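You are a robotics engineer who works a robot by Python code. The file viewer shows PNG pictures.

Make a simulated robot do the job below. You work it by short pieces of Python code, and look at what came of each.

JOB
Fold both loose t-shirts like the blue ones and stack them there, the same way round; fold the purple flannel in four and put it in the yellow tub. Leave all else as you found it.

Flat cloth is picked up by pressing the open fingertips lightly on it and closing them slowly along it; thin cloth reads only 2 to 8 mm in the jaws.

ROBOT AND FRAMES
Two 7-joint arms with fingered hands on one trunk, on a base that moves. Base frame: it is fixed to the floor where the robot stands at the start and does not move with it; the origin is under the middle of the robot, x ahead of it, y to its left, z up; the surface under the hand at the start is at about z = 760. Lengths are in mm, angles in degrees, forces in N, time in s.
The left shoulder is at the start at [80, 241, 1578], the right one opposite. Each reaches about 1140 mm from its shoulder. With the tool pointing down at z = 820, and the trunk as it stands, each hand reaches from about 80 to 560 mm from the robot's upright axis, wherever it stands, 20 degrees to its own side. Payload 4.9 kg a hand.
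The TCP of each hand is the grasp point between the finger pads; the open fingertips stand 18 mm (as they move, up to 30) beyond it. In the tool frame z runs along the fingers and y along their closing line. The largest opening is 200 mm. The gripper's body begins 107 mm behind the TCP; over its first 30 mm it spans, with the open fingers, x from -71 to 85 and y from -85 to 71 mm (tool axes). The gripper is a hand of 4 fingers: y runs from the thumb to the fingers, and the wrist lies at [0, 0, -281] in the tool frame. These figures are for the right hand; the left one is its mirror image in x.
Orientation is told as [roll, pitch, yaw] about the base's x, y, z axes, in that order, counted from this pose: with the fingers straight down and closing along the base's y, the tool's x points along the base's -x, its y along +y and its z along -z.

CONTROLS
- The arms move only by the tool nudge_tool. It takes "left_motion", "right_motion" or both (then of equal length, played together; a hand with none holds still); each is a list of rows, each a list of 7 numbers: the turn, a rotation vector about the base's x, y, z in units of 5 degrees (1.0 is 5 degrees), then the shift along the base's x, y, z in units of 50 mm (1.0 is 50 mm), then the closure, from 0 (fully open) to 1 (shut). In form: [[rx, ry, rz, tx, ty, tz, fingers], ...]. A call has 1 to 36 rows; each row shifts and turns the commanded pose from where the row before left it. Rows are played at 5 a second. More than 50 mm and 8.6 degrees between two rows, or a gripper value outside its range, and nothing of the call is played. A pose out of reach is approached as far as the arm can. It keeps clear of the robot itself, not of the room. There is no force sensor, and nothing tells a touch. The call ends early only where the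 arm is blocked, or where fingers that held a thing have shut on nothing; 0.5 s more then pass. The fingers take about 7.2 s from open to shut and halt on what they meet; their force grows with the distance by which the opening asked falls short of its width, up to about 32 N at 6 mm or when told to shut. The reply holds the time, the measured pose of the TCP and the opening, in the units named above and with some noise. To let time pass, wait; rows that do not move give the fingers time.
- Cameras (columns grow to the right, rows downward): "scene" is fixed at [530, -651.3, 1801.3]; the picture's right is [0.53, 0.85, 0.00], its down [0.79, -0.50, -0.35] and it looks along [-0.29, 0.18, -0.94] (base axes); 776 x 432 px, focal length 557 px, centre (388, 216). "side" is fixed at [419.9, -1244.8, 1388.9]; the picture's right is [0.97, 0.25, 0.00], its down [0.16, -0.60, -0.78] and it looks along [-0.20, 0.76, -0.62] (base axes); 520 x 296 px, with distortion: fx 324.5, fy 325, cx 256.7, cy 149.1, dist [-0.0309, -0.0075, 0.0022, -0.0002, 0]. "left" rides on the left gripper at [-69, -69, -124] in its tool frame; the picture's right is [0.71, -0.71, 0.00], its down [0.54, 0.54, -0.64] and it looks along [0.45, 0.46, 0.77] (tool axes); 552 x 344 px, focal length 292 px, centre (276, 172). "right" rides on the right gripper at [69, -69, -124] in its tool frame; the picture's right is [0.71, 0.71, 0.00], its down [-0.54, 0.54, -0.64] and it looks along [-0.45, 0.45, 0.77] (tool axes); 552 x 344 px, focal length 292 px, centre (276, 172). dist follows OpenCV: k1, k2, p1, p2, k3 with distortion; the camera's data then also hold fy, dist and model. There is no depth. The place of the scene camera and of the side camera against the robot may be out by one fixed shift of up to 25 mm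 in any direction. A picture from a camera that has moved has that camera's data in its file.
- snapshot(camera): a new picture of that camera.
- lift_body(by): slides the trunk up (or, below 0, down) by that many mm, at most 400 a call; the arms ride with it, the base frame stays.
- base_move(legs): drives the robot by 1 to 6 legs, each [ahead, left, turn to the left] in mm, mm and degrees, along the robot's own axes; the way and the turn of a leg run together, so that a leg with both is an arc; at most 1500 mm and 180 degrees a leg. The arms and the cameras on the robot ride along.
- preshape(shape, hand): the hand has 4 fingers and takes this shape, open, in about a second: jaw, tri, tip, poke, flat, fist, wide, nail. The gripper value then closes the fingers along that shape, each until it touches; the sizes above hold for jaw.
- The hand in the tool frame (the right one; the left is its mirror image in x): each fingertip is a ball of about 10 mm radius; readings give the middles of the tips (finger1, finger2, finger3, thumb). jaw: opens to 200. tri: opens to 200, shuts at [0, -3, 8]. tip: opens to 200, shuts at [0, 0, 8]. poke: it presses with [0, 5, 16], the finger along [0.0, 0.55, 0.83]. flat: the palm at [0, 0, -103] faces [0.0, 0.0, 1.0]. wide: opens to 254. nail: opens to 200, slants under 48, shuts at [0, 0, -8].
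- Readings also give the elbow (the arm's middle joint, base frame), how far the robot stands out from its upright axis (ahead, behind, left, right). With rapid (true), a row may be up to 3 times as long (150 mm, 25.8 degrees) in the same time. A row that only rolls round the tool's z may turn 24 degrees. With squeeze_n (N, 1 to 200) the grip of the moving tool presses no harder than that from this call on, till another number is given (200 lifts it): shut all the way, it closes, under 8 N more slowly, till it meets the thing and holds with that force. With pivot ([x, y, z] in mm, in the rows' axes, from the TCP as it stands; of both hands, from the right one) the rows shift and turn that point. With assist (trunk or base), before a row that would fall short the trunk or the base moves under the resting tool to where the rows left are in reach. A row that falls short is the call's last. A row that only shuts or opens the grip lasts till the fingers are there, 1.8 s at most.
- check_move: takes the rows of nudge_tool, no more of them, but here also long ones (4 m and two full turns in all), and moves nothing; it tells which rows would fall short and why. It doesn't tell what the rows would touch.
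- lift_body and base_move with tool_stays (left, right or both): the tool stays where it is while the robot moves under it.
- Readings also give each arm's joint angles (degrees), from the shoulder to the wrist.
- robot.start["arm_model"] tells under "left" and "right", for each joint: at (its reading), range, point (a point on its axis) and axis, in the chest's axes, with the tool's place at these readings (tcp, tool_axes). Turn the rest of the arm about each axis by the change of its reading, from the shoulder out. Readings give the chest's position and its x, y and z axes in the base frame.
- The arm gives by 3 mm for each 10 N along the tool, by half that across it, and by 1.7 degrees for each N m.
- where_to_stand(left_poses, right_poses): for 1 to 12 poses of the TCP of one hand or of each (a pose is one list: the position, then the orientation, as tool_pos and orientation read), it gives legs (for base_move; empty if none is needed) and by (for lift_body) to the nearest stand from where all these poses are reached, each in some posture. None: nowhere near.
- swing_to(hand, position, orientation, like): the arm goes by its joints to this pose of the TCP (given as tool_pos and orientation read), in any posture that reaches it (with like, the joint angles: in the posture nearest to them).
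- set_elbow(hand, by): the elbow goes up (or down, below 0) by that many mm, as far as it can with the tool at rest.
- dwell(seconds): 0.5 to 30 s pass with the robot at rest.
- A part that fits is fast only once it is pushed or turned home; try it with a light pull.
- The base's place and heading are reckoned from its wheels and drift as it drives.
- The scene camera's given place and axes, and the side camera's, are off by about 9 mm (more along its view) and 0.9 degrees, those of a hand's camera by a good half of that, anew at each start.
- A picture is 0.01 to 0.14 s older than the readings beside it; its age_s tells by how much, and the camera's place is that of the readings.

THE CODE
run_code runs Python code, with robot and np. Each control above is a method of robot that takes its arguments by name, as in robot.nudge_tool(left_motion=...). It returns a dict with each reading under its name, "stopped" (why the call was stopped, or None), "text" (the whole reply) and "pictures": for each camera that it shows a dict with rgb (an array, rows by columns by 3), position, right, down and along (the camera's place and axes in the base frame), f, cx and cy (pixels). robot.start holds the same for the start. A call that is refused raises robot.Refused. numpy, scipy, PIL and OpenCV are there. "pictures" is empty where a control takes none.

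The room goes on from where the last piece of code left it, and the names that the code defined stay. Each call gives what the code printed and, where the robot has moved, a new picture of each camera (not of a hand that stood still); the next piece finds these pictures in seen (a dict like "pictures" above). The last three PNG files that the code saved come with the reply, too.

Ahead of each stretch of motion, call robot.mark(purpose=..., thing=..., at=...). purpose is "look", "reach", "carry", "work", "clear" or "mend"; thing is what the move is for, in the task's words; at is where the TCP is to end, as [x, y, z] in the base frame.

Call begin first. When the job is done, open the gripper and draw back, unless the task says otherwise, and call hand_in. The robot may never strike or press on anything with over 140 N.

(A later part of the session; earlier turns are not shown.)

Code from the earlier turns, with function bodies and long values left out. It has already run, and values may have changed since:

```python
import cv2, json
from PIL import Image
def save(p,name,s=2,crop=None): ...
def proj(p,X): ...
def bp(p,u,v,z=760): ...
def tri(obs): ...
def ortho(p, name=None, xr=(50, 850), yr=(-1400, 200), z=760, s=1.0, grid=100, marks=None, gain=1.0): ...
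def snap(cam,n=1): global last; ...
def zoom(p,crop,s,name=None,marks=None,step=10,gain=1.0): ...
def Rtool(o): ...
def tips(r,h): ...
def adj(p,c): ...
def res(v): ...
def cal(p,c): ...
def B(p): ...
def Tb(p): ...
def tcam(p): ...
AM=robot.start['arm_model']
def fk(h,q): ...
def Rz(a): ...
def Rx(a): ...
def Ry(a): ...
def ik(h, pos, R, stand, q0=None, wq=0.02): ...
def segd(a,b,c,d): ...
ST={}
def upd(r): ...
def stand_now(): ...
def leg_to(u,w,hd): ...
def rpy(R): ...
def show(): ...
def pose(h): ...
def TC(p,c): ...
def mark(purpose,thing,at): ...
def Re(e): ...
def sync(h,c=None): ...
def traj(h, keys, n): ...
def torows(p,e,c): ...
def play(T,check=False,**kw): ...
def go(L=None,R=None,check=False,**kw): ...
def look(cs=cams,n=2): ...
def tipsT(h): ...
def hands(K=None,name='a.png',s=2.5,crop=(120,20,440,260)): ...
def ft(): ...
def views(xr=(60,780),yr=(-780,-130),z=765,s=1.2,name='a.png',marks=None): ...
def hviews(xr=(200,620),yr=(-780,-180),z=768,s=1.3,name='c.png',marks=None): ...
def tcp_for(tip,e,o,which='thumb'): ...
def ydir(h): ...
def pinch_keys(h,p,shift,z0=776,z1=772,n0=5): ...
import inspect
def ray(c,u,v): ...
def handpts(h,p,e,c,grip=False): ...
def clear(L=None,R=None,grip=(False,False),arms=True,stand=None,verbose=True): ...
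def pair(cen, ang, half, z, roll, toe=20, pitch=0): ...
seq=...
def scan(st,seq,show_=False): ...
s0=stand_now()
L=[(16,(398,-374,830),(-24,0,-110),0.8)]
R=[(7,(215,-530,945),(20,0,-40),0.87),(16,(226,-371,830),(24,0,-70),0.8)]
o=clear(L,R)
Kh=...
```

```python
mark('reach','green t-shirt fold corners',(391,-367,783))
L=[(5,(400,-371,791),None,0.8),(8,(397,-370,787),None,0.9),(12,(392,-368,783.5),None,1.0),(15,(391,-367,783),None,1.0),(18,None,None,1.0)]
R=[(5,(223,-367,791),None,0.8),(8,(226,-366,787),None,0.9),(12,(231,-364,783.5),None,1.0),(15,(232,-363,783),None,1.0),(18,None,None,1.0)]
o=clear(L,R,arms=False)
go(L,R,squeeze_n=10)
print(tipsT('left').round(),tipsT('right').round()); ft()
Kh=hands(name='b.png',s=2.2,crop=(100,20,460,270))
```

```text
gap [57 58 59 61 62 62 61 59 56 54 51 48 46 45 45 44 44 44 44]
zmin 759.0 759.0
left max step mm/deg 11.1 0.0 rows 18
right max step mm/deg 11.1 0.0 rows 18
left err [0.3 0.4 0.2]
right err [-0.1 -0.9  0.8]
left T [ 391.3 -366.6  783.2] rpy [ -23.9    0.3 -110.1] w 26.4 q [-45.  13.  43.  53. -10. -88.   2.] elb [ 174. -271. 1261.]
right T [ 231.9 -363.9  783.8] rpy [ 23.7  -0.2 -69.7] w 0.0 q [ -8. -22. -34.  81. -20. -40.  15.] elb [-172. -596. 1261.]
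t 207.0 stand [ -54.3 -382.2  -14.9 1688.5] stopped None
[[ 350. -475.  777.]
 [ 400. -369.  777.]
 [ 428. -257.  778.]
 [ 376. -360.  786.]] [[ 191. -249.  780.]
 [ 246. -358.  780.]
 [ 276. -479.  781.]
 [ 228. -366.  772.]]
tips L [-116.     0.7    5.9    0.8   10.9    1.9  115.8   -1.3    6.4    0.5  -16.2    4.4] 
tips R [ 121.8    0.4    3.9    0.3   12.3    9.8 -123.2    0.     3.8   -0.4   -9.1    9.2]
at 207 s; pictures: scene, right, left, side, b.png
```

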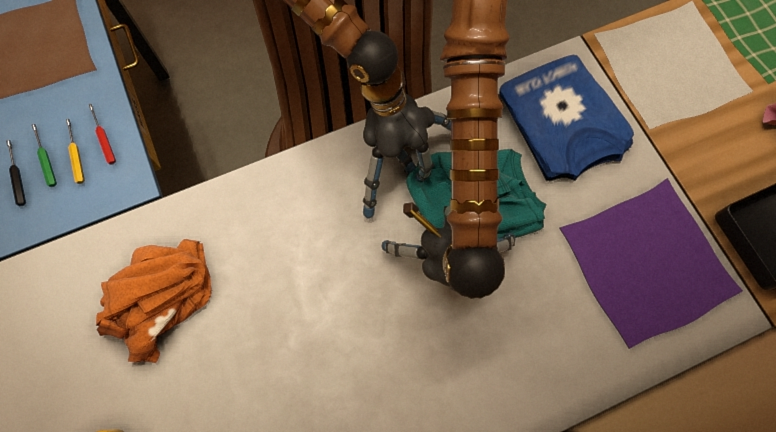

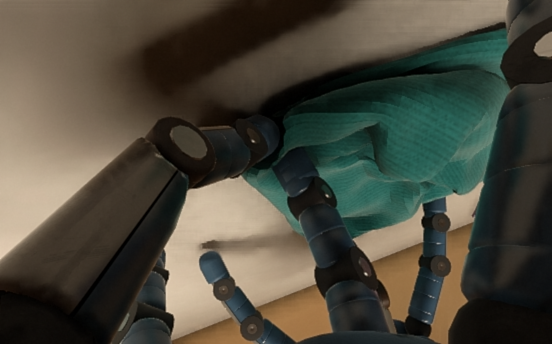

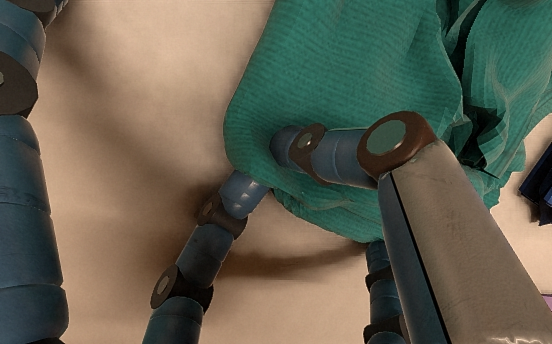

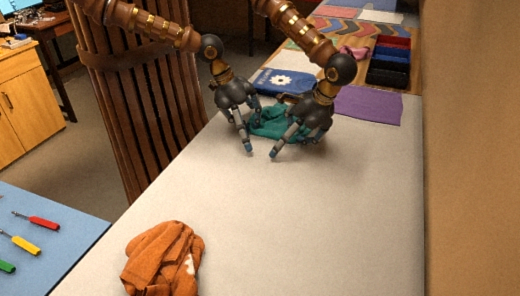

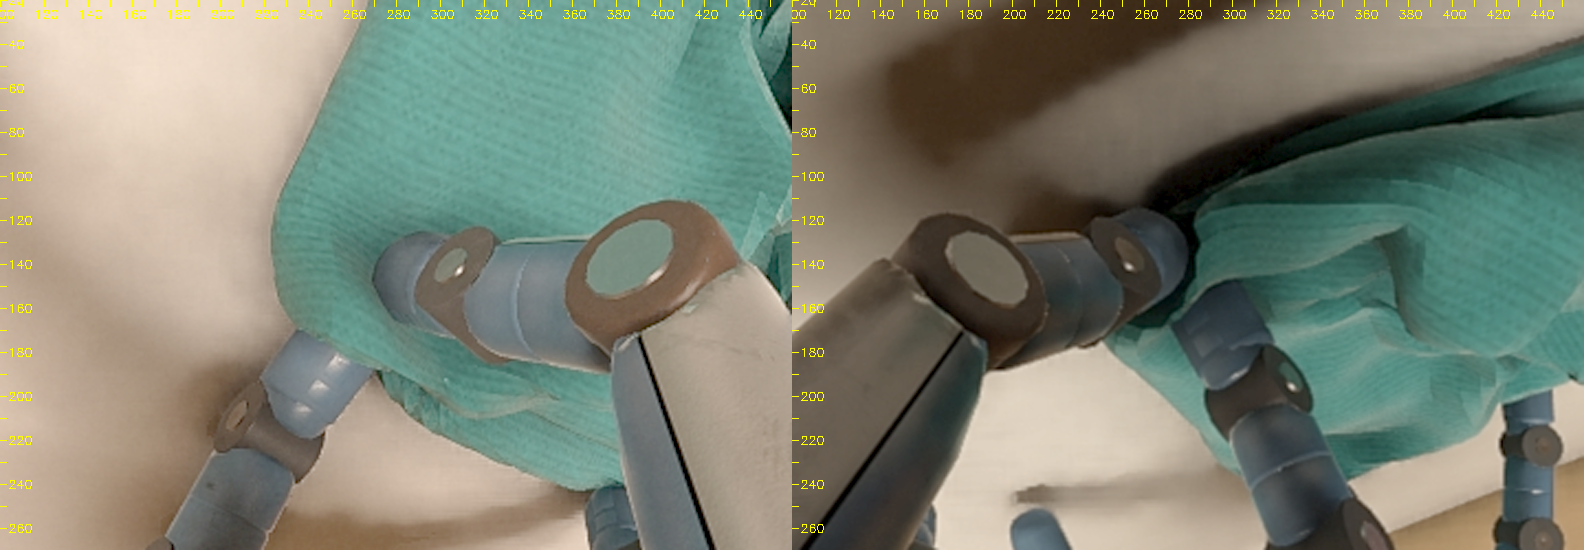

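```python
r=robot.snapshot(camera='right'); print(r['text'][:900])
Kh=look(['right'],4)
zoom(Kh['right'],(190,60,400,240),6,'b.png',gain=2.6)
K=look(['side','scene'],3)
Image.fromarray(np.hstack([zoom(K['side'],(200,60,360,170),5,gain=1.5),zoom(K['scene'],(380,130,540,240),5,gain=1.5)])).save('c.png')
```

```text
taken
at 207 s; pictures: b.png, c.png
```

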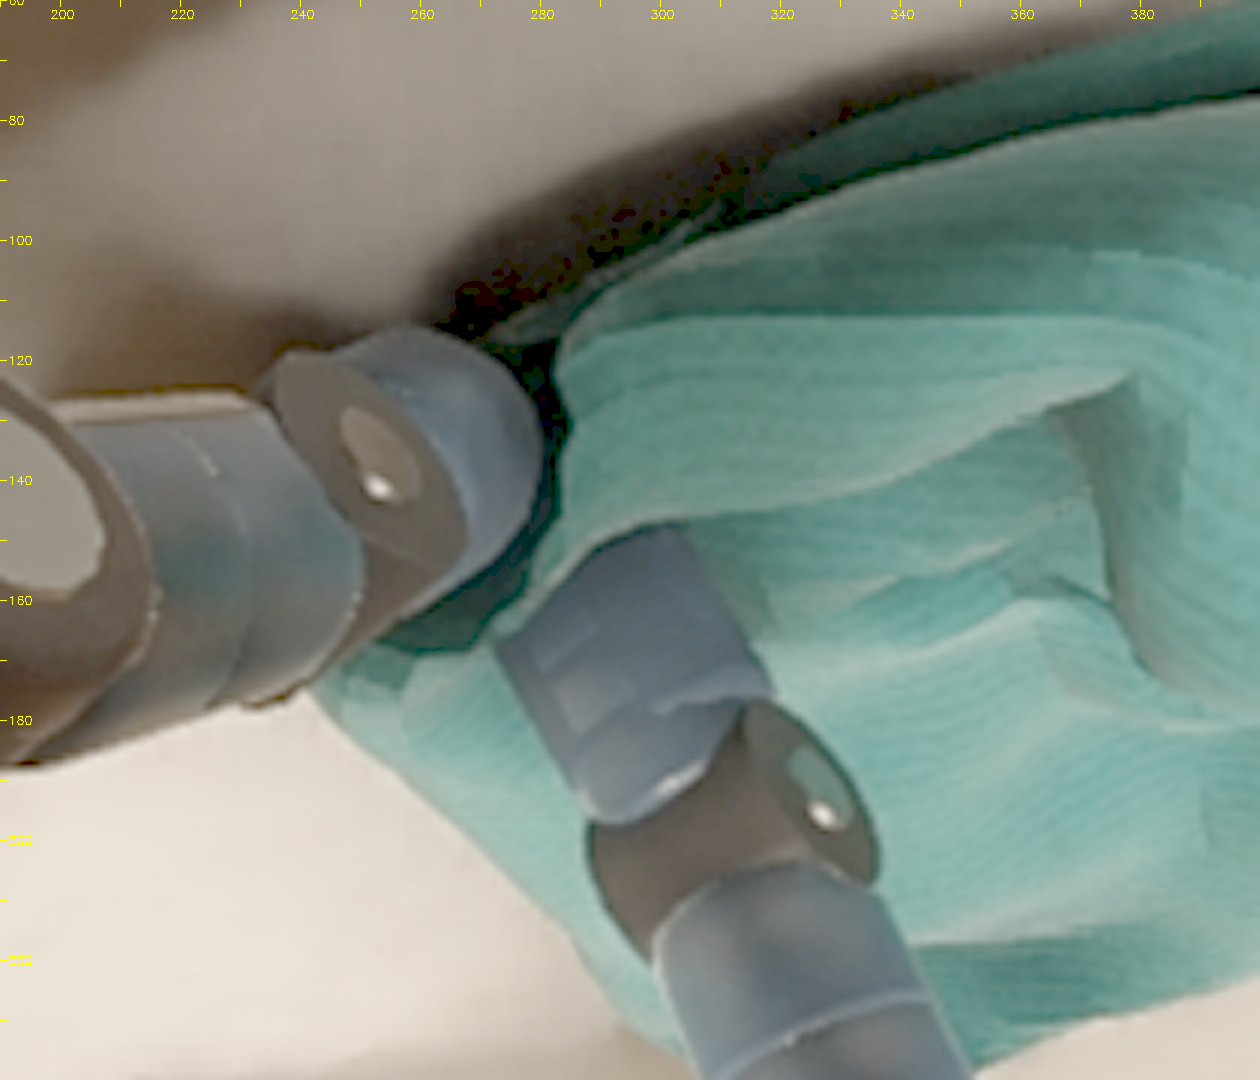

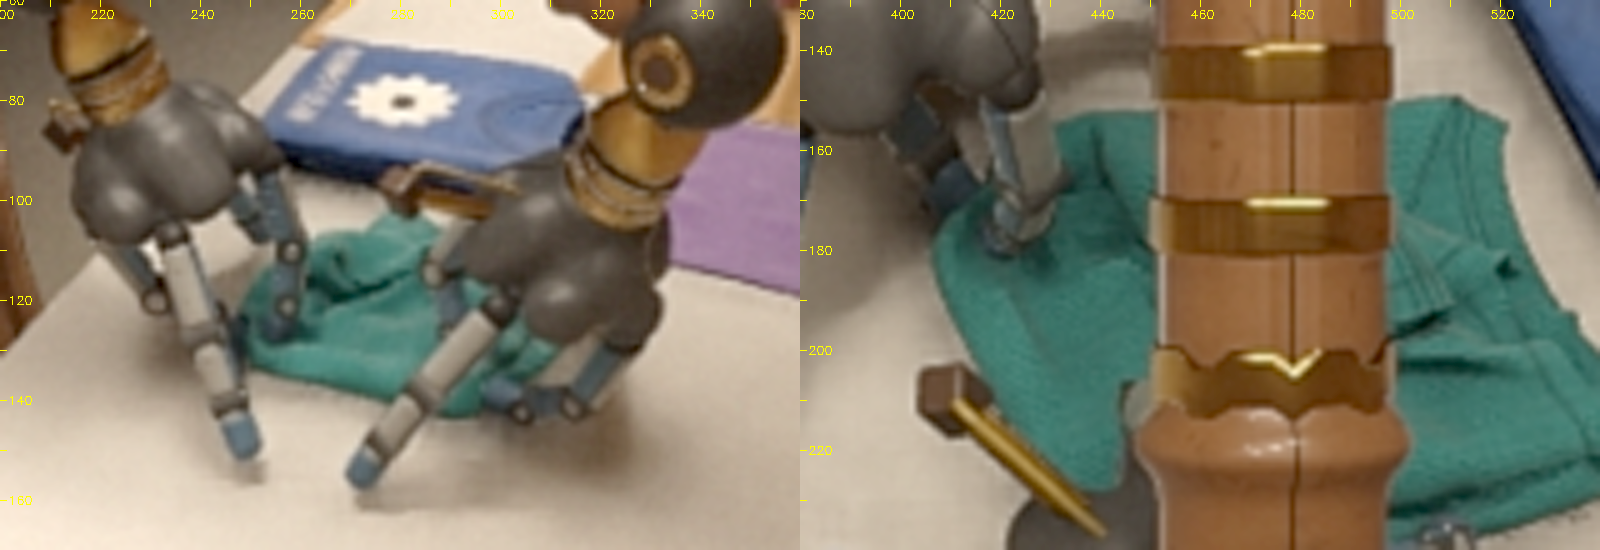

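```python
mark('carry','green t-shirt',(393,-360,820))
L=[(6,(393,-360,820),None,1.0)]
R=[(6,(231,-356,820),None,1.0)]
go(L,R); ft()
Kh=hands(name='b.png',s=2.2,crop=(100,20,460,270))
```

```text
left max step mm/deg 9.1 0.0 rows 6
right max step mm/deg 9.1 0.0 rows 6
left err [-0.1  0.6  0.1]
right err [-0.8 -1.2 -0.1]
left T [ 392.9 -359.4  820.1] rpy [ -23.9    0.2 -110.1] w 26.4 q [-48.  10.  43.  64.  -6. -95.   3.] elb [ 155. -250. 1253.]
right T [ 230.2 -357.2  819.9] rpy [ 23.6  -0.2 -69.7] w 0.0 q [ -8. -24. -34.  88. -20. -45.  14.] elb [-189. -596. 1267.]
t 208.8 stand [ -54.3 -382.2  -14.9 1688.5] stopped None
tips L [-116.     0.7    5.9    0.8   10.9    1.9  115.8   -1.3    6.4    0.3  -15.7    4.1] 
tips R [ 115.2    0.     6.1    0.3   12.3    9.8 -116.1   -0.7    8.    -0.4   -9.1    9.2]
at 209 s; pictures: scene, right, left, side, b.png
```

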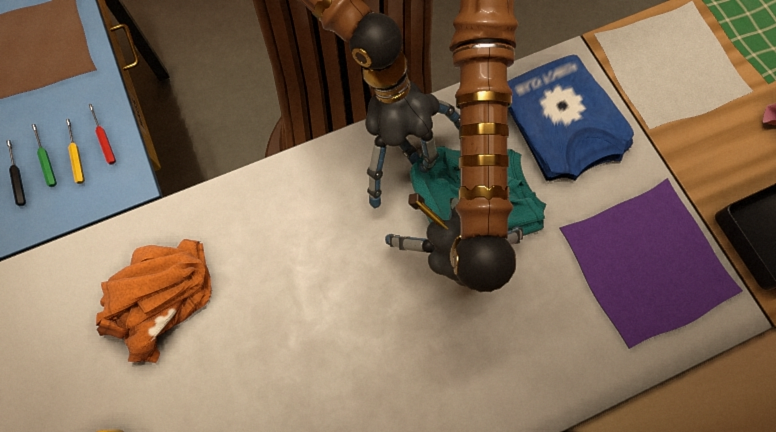

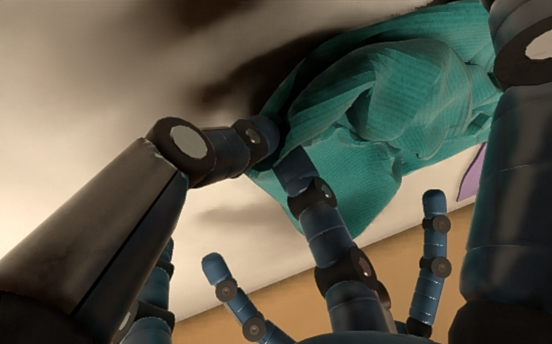

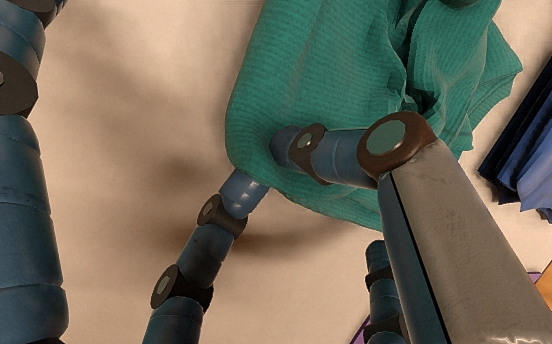

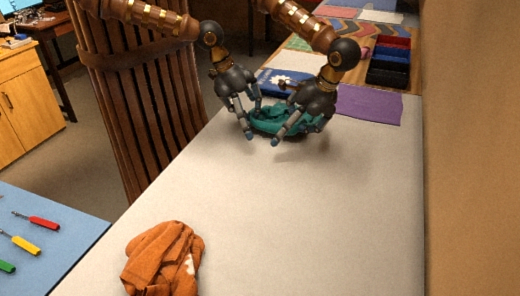

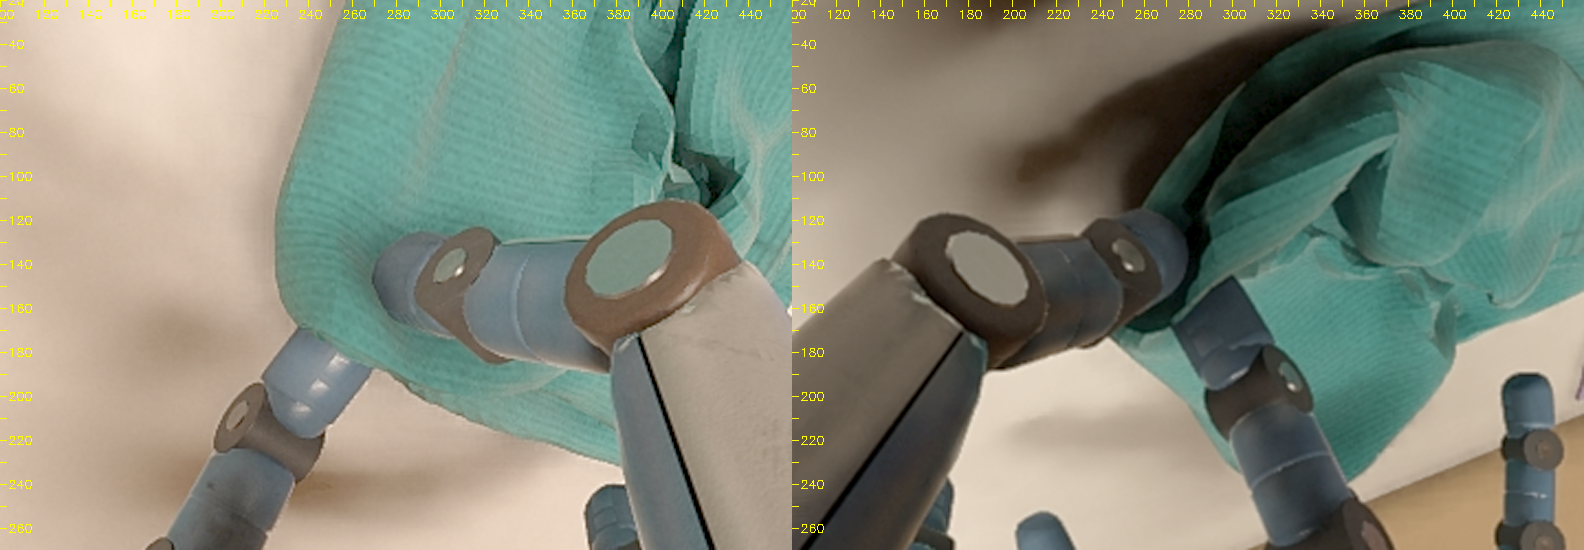

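```python
def pk(rows):
    L=[];R=[]
    for r in rows:
        (pl,el),(pr,er)=pair(*r[1:]); L.append((r[0],pl,el,None)); R.append((r[0],pr,er,None))
    return L,R
L,R=pk([(7,(312,-338),0,84,930,20),(16,(322,-295),12,85,1060,12)])
clear(L,R,grip=(True,True)); r=go(L,R,check=True)
if 'every row is in reach' in r['text']:
    mark('carry','green t-shirt',L[-1][1])
    go(L,R); ft()
    K=look(['side','scene'],3)
    Image.fromarray(np.hstack([zoom(K['side'],(190,0,370,160),4.5,gain=1.4),zoom(K['scene'],(380,60,600,256),3.675,gain=1.4)[:720]])).save('c.png')
```

```text
gap [53 53 54 55 56 57 59 55 53 54 56 54 48 44 40 38 37]
zmin 797.0 797.0
ikerr 0.0 0.0 L j6 -114.0 -95.0 j7 3.0 37.0 R j6 -95.0 -45.0 j7 4.0 15.0
left max step mm/deg 21.3 2.3 rows 16
right max step mm/deg 21.2 2.3 rows 16
every row is in reach
left fingertips at the last pose, as now bent (base frame): [[332.0, -445.0, 1054.0], [374.0, -336.0, 1056.0], [394.0, -222.0, 1055.0], [349.0, -329.0, 1060.0]]
right fingertips at the last pose, as now bent (base frame): [[148.0, -242.0, 1054.0], [207.0, -342.0, 1053.0], [244.0, -452.0, 1054.0], [188.0, -350.0, 1050.0]]
left max step mm/deg 21.3 2.3 rows 16
right max step mm/deg 21.2 2.3 rows 16
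left err [-0.5  0.5  0.3]
right err [-0.2  0.4  0.4]
left T [ 404.6 -276.8 1060.3] rpy [-12.2   0.1 -98.1] w 26.4 q [ -85.  -22.   66.  115.   28. -115.   36.] elb [ 147.  -30. 1267.]
right T [ 238.7 -312.2 1060.4] rpy [ 11.8  -0.2 -57.8] w 0.0 q [-13. -15. -44. 119. -12. -96.   6.] elb [-127. -604. 1250.]
t 213.8 stand [ -54.3 -382.2  -14.9 1689. ] stopped None
tips L [-116.     0.7    5.9    0.8   10.9    1.9  115.9   -1.     6.     0.3  -15.7    4.1] 
tips R [ 115.2    0.     6.1    0.3   12.3    9.8 -116.1   -0.7    8.    -0.4   -9.1    9.2]
at 214 s; pictures: scene, right, left, side, c.png
```

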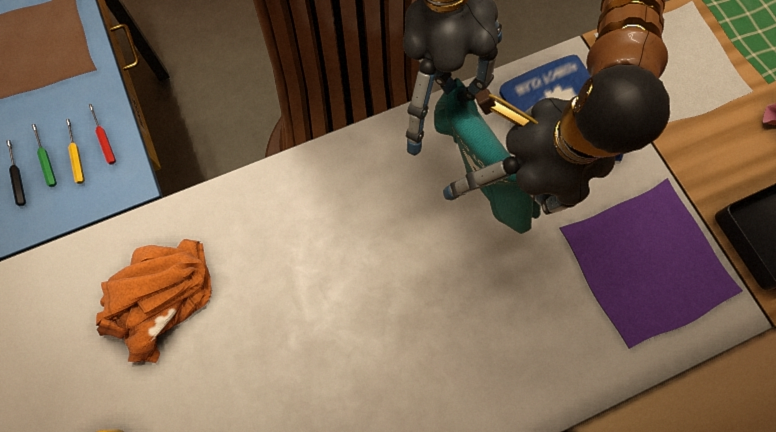

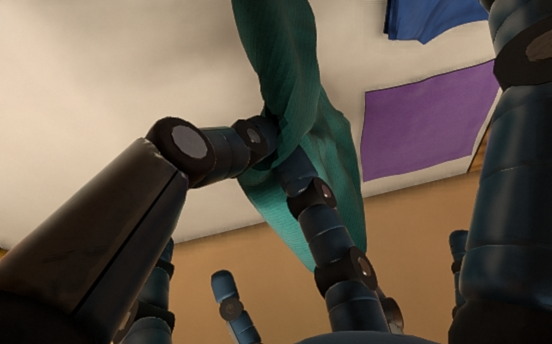

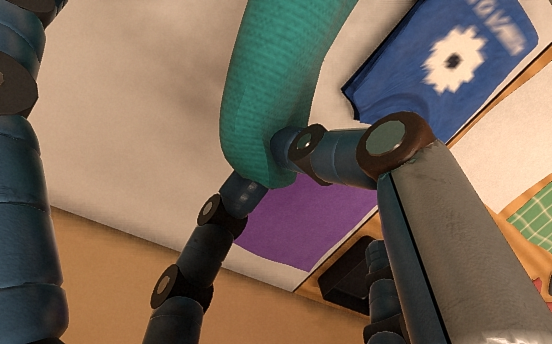

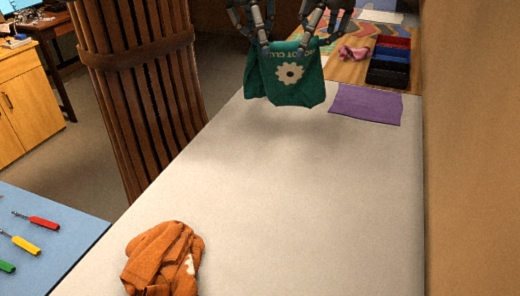

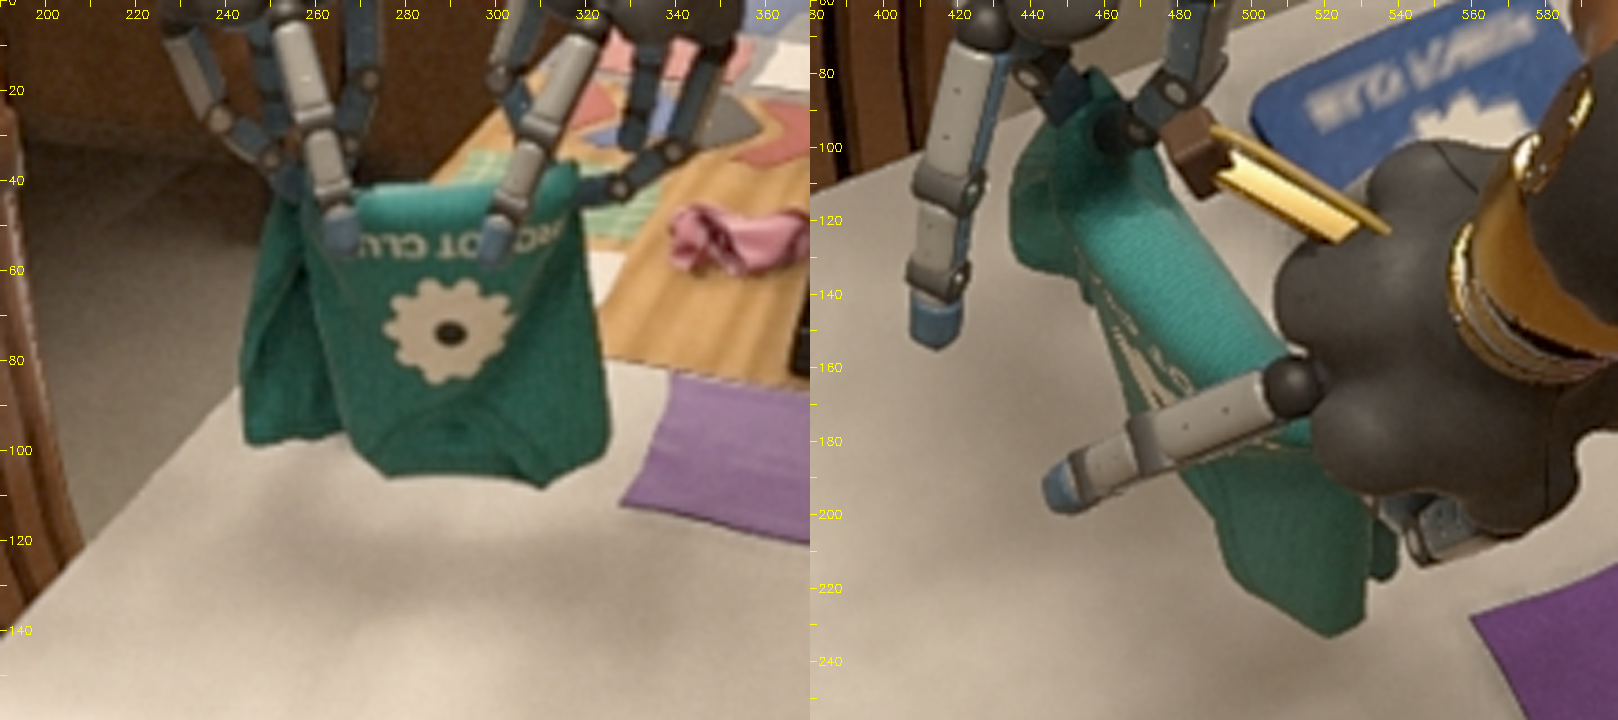

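```python
def plane_view(cam,a,b,name=None,sr=(-220,220),zr=(740,1120),s=2,off=0,gain=1.3):
    a=np.array(a,float); b=np.array(b,float); c=(a+b)/2; d=b-a; d[2]=0; d/=np.linalg.norm(d); n=np.array([d[1],-d[0],0])
    ss=np.arange(sr[0],sr[1],1/s); zs=np.arange(zr[1],zr[0],-1/s); Z,S=np.meshgrid(zs,ss,indexing='ij')
    P=np.stack([c[0]+S*d[0]+off*n[0],c[1]+S*d[1]+off*n[1],Z],-1); uv=proj(cam,P).astype(np.float32)
    im=cv2.remap(np.ascontiguousarray(cam['rgb']),uv[...,0]-0.5,uv[...,1]-0.5,cv2.INTER_CUBIC); im=(255*(im/255.)**(1/gain)).astype(np.uint8)
    o=im.copy()
    for z in range((zr[0]//50+1)*50,zr[1],50): r=int((zr[1]-z)*s); cv2.line(o,(0,r),(o.shape[1],r),(255,255,255),1); cv2.putText(im,str(z),(2,r-2),0,0.45,(255,255,0),1);cv2.putText(o,str(z),(2,r-2),0,0.45,(255,255,0),1)
    for x in range((sr[0]//50+1)*50,sr[1],50): r=int((x-sr[0])*s); cv2.line(o,(r,0),(r,o.shape[0]),(255,255,255),1); cv2.putText(im,str(x),(r+2,12),0,0.45,(255,255,0),1);cv2.putText(o,str(x),(r+2,12),0,0.45,(255,255,0),1)
    im=cv2.addWeighted(o,0.3,im,0.7,0)
    for p in (a,b): cv2.circle(im,(int(((p-c)@d-sr[0])*s),int((zr[1]-p[2])*s)),5,(255,0,0),2)
    if name: Image.fromarray(im).save(name)
    return im
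K=look(['side','scene'],6)
plane_view(K['side'],pose('right')[0],pose('left')[0],'a.png',off=12,s=2.4)
Kh=look(['left','right'],3)
Image.fromarray(np.hstack([zoom(Kh['left'],(150,0,420,270),3,gain=1.8),zoom(Kh['right'],(180,0,450,270),3,gain=2.2)])).save('b.png')
```

```text
at 214 s; pictures: a.png, b.png
```

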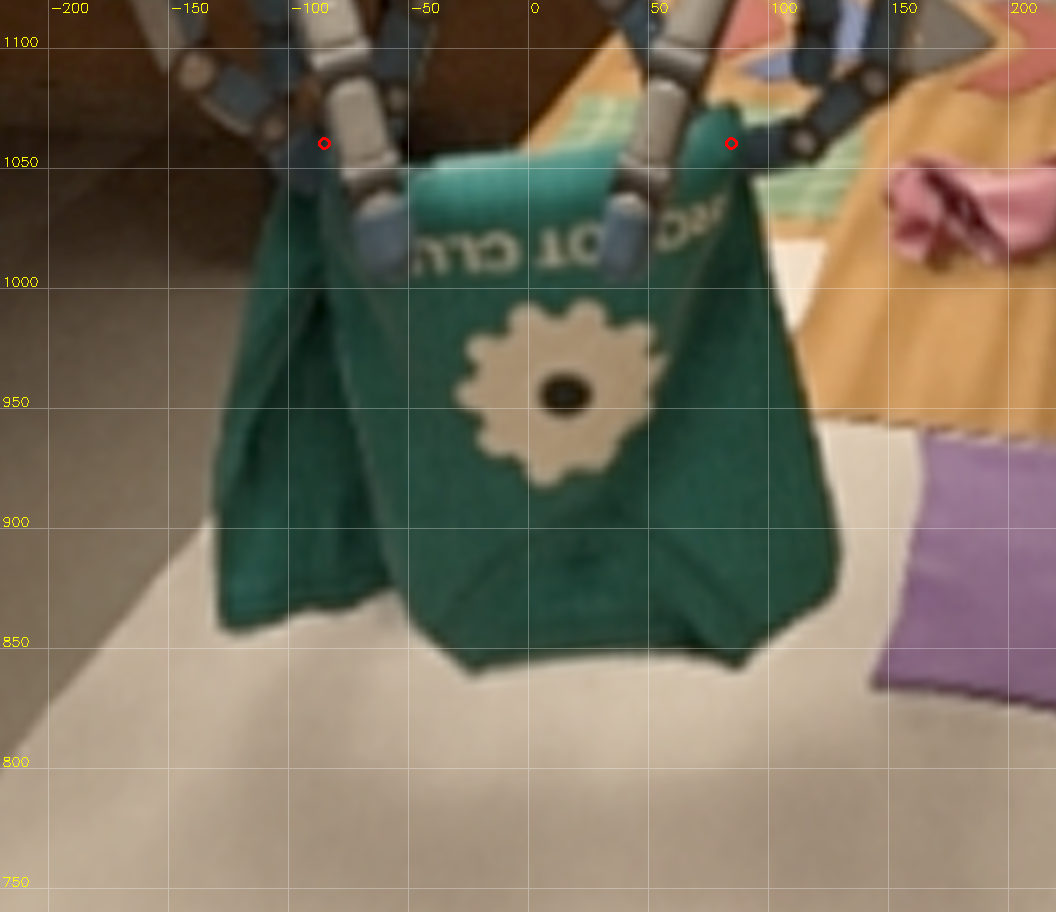

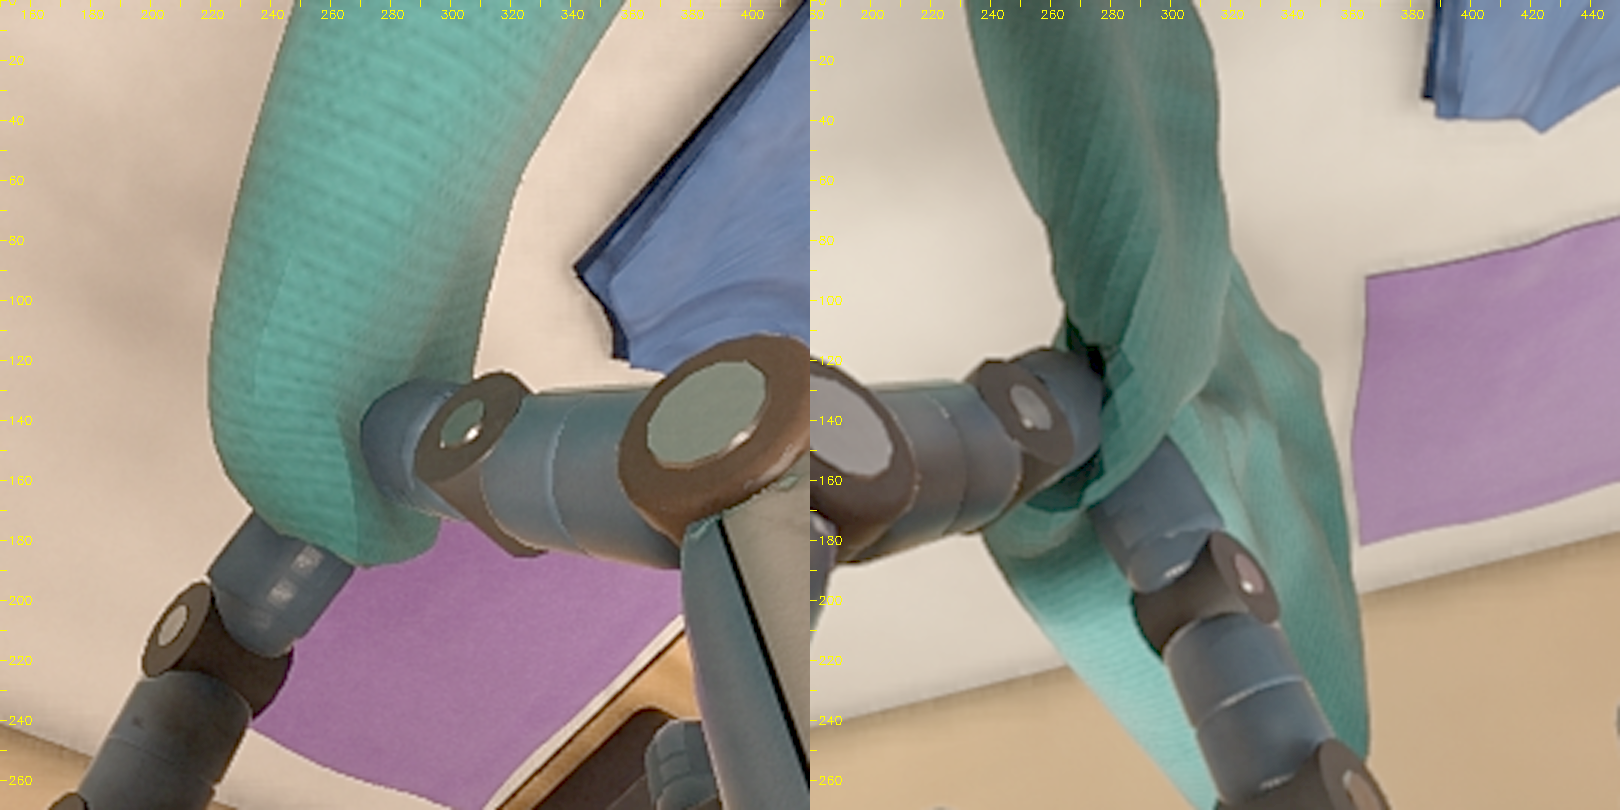

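```python
Image.fromarray(np.hstack([zoom(K['side'],(230,25,340,120),8,gain=1.8),zoom(K['scene'],(415,70,570,245),4.343,gain=1.8)[:760]])).save('c.png')
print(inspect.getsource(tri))
pl,pr=pose('left')[0],pose('right')[0]; cen=(pl+pr)/2; d=(pl-pr)/np.linalg.norm(pl-pr); nn=np.array([d[1],-d[0],0])
for nm,a,b in [('farshoulder',(324,102),(521,232)),('farcollar',(310,108),(497,218)),('hemnear',(245,98),(438,130)),('nearcollar',(276,106),(466,167))]:
    r=tri([(K['side'],*a),(K['scene'],*b)]); P=r[0] if isinstance(r,tuple) else r
    print(nm,r,'s',round((P-cen)@d),'n',round((P-cen)@nn))
for z in (830,850,870): 
    P=bp(K['scene'],537,216,z); print(z,P.round(),round((P-cen)@d),round((P-cen)@nn))
```

```text
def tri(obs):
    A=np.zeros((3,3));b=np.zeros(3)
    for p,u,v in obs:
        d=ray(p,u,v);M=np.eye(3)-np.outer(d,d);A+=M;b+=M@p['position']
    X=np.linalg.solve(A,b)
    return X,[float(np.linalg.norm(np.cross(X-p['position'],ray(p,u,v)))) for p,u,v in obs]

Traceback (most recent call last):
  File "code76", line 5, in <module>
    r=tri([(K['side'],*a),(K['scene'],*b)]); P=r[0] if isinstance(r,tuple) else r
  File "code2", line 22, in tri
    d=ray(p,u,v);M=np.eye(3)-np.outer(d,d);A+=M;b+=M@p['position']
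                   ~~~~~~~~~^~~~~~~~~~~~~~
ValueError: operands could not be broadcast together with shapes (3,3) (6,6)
at 214 s; pictures: c.png
```

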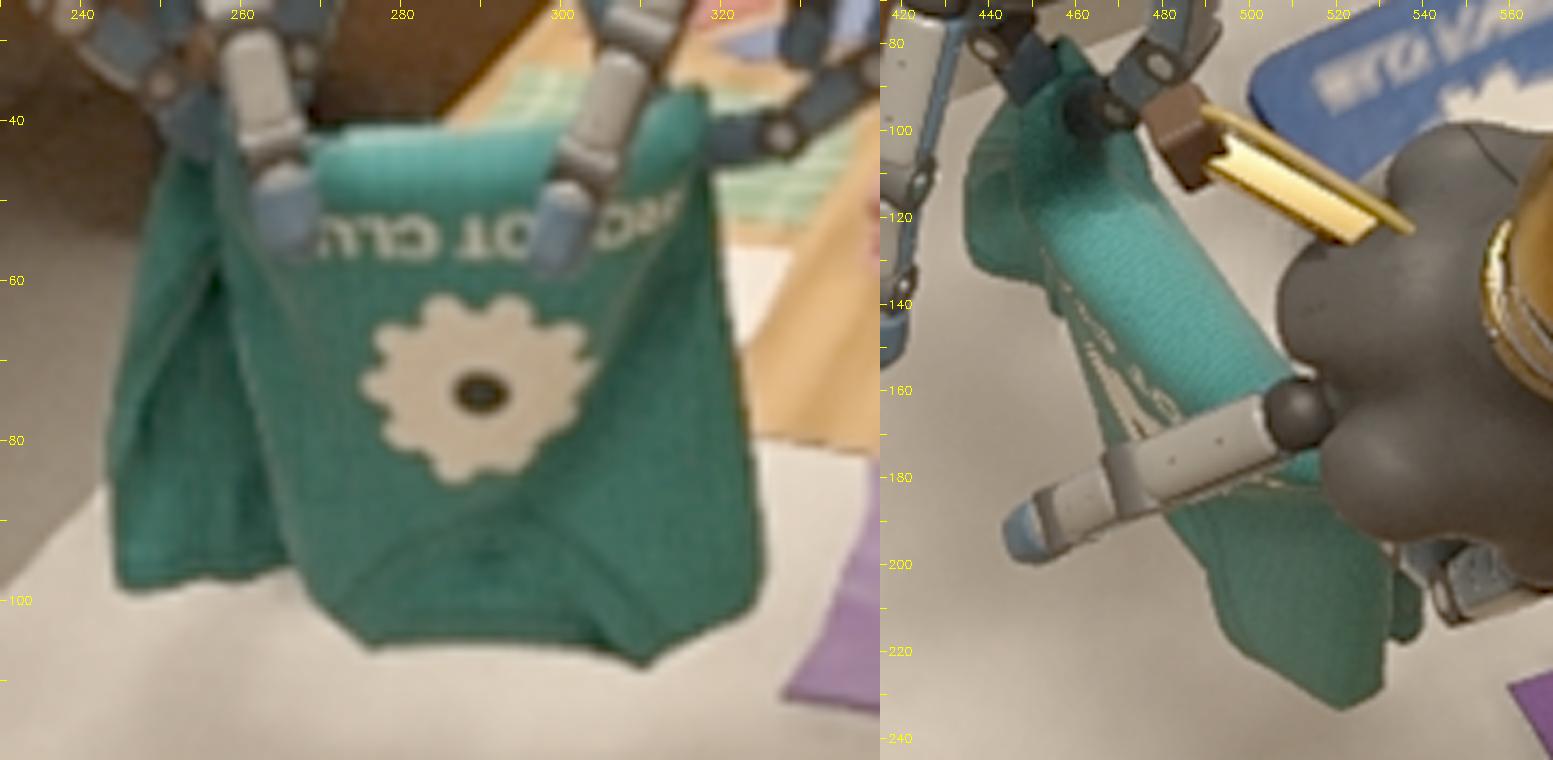

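```python
import linecache
src=''.join(linecache.getlines('code2')); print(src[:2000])
i=src.index('def ray'); j=src.index('\ndef ',i+5); exec(src[i:j])
for nm,a,b in [('farshoulder',(324,102),(522,233)),('farcollar',(310,108),(494,215)),('hemnear',(245,98),(436,130)),('nearcollar',(276,106),(466,167))]:
    r=tri([(K['side'],*a),(K['scene'],*b)]); P=r[0]
    print(nm,r,'s',round((P-cen)@d),'n',round((P-cen)@nn))
for z in (830,850,870): 
    P=bp(K['scene'],537,216,z); print(z,P.round(),round((P-cen)@d),round((P-cen)@nn))
```

```text
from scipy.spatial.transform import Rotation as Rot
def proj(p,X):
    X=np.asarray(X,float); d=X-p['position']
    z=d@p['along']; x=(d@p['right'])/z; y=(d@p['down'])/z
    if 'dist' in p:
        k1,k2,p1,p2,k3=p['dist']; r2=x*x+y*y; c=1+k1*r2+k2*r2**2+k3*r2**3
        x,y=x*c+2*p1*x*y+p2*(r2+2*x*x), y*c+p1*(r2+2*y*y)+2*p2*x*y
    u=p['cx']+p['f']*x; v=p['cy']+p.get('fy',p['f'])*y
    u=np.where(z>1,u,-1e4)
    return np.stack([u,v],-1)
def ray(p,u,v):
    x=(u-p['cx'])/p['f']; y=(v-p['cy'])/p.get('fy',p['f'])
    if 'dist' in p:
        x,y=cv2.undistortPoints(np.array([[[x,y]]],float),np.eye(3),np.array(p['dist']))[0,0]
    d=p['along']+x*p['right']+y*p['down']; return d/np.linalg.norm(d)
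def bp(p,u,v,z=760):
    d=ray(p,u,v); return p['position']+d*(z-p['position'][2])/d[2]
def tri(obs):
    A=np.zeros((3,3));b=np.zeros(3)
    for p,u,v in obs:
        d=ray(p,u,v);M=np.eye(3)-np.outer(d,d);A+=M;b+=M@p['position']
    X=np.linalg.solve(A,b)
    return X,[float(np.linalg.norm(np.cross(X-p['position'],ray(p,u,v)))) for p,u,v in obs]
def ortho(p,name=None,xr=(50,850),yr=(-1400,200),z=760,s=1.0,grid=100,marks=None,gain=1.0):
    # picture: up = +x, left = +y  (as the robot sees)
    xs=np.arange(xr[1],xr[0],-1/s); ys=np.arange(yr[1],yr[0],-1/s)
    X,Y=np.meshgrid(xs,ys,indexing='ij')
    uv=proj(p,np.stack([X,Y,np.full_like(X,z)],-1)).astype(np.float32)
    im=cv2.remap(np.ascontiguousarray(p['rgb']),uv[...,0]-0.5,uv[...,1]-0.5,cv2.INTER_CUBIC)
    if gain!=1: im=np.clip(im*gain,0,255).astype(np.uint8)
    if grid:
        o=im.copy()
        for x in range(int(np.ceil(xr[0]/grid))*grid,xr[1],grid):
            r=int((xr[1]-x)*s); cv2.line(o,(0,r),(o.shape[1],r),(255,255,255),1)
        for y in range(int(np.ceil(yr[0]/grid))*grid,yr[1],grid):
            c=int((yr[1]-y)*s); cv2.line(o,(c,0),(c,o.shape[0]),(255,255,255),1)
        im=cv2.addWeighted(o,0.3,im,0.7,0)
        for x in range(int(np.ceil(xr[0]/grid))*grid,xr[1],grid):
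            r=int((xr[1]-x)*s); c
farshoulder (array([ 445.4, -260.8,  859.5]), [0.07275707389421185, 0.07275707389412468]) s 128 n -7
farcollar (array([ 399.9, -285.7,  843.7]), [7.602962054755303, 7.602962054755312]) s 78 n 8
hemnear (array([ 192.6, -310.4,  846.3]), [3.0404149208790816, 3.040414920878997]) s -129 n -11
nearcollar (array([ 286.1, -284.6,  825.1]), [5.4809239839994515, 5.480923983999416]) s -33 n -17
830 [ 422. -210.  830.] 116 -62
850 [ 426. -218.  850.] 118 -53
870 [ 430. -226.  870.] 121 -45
at 214 s; pictures: none, as the robot has not moved
```

```python
L,R=pk([(5,(312,-312),6,85,1005,13),(12,(298,-420),0,85,895,16),(19,(292,-525),0,84,788,18)])
clear(L,R,grip=(True,True)); r=go(L,R,check=True)
if 'every row is in reach' in r['text']:
    mark('mend','green t-shirt',L[-1][1])
    go(L,R); ft()
    K=views(xr=(80,520),yr=(-640,-120),z=775,s=1.4)
```

```text
gap [37 37 38 39 40 42 44 46 48 50 52 54 56 58 60 61 61 60 60 60]
zmin 765.0 765.0
ikerr 0.0 0.0 L j6 -114.0 -77.0 j7 7.0 37.0 R j6 -95.0 -45.0 j7 -8.0 11.0
left max step mm/deg 28.4 1.6 rows 19
right max step mm/deg 28.4 1.6 rows 19
every row is in reach
left fingertips at the last pose, as now bent (base frame): [[247.0, -677.0, 782.0], [311.0, -580.0, 783.0], [354.0, -473.0, 783.0], [288.0, -568.0, 789.0]]
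right fingertips at the last pose, as now bent (base frame): [[113.0, -441.0, 782.0], [150.0, -550.0, 782.0], [163.0, -666.0, 782.0], [130.0, -555.0, 777.0]]
left max step mm/deg 28.4 1.6 rows 19
right max step mm/deg 28.4 1.6 rows 19
left err [-0.3  0.1  0.3]
right err [-0.8 -1.7  0.8]
left T [ 375.7 -524.9  788.3] rpy [ -18.     0.1 -109.8] w 26.0 q [-59.  27.  61.  43. -24. -77.  10.] elb [ 177. -371. 1298.]
right T [ 207.2 -526.7  788.8] rpy [ 17.8  -0.2 -69.7] w 0.0 q [-17. -28.  -9.  92.  -2. -46. -10.] elb [-218. -636. 1277.]
t 219.1 stand [ -54.3 -382.2  -14.9 1689.4] stopped None
tips L [-116.     0.7    5.9    0.3    9.5    1.9  115.9   -1.     6.     0.3  -15.7    4.1] 
tips R [ 115.2    0.     6.1    0.3   12.3    9.8 -116.1   -0.7    8.    -0.4   -9.1    9.2]
at 219 s; pictures: scene, right, left, side, a.png
```

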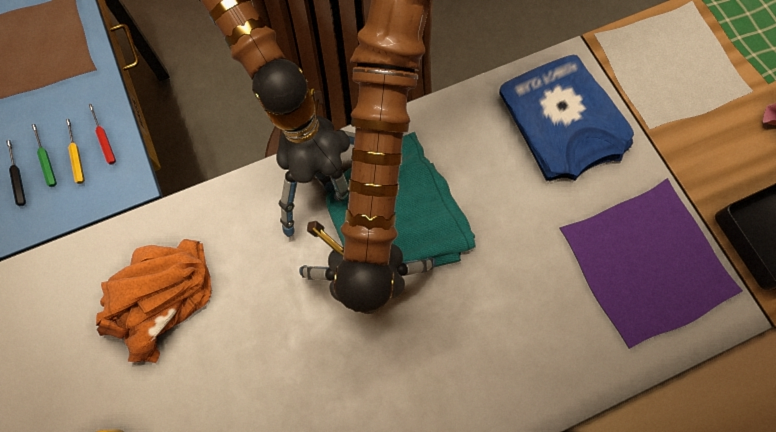

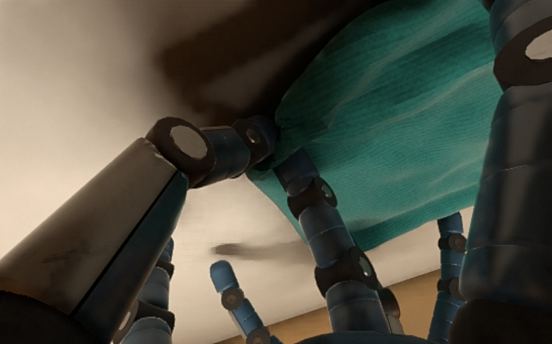

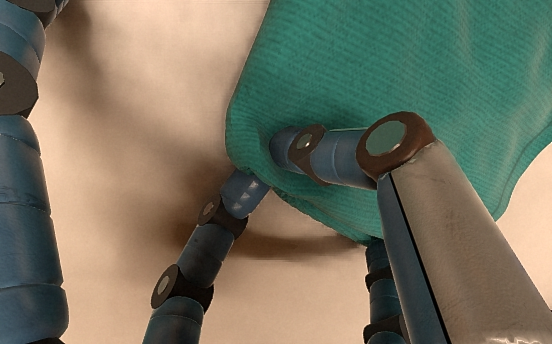

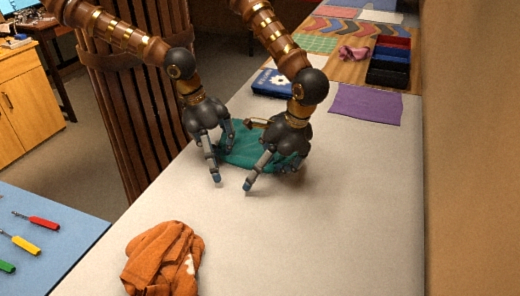

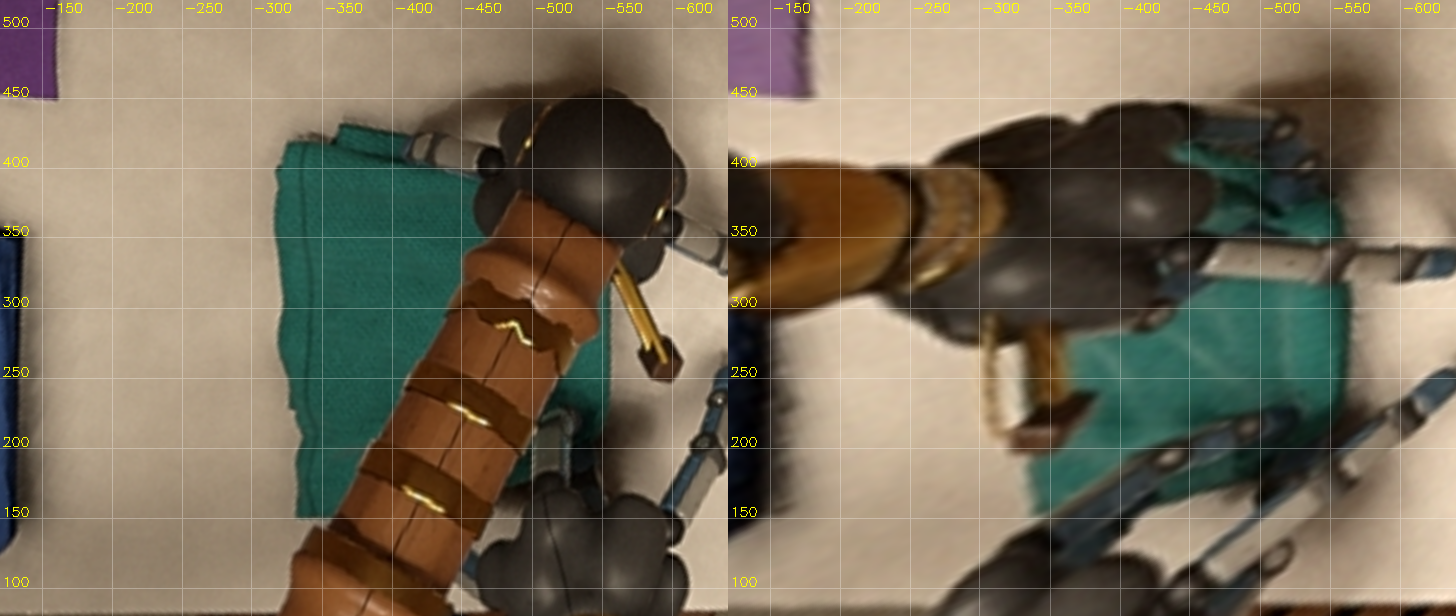

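```python
L=None
R=[(4,(203,-528,789),None,0.84),(8,(186,-520,835),(20,0,-74),0.78),(18,(228,-347,822),(10,0,-105),0.76)]
clear(L,R,grip=(True,False)); r=go(L,R,check=True)
if 'every row is in reach' in r['text']:
    mark('mend','green t-shirt side flap',R[-1][1])
    go(L,R); print(tipsT('right').round())
    K=views(xr=(80,520),yr=(-640,-120),z=770,s=1.4)
    Kh=look(['right','left'])
    Image.fromarray(np.hstack([ortho(Kh[c],None,xr=(100,460),yr=(-580,-260),z=768,s=2.2,grid=25,gain=1.2,marks=list(tipsT('right'))) for c in Kh])).save('b.png')
```

```text
gap [62 63 64 66 68 71 77 84 85 87 91 90 79 66 58 56 56 54 54]
zmin 765.0 761.0
ikerr 0.0 0.0 L j6 -77.0 -77.0 j7 9.0 9.0 R j6 -63.0 -45.0 j7 -9.0 43.0
right max step mm/deg 25.8 4.6 rows 18
every row is in reach
right fingertips at the last pose, as now bent (base frame): [[224.0, -274.0, 816.0], [192.0, -385.0, 814.0], [136.0, -487.0, 816.0], [173.0, -377.0, 812.0]]
right max step mm/deg 25.8 4.6 rows 18
right err [-0.7 -0.3 -0.1]
left T [ 375.8 -524.5  788.3] rpy [ -18.     0.  -109.8] w 26.0 q [-60.  26.  61.  43. -24. -77.  10.] elb [ 176. -370. 1298.]
right T [ 227.3 -347.3  821.9] rpy [   9.9   -0.1 -104.9] w 46.8 q [  2. -16. -51.  84. -21. -68.  55.] elb [-124. -577. 1252.]
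t 224.6 stand [ -54.3 -382.2  -14.9 1688.9] stopped None
[[ 263. -205.  834.]
 [ 260. -356.  820.]
 [ 187. -488.  835.]
 [ 196. -339.  808.]]
at 225 s; pictures: scene, right, side, a.png, b.png
```

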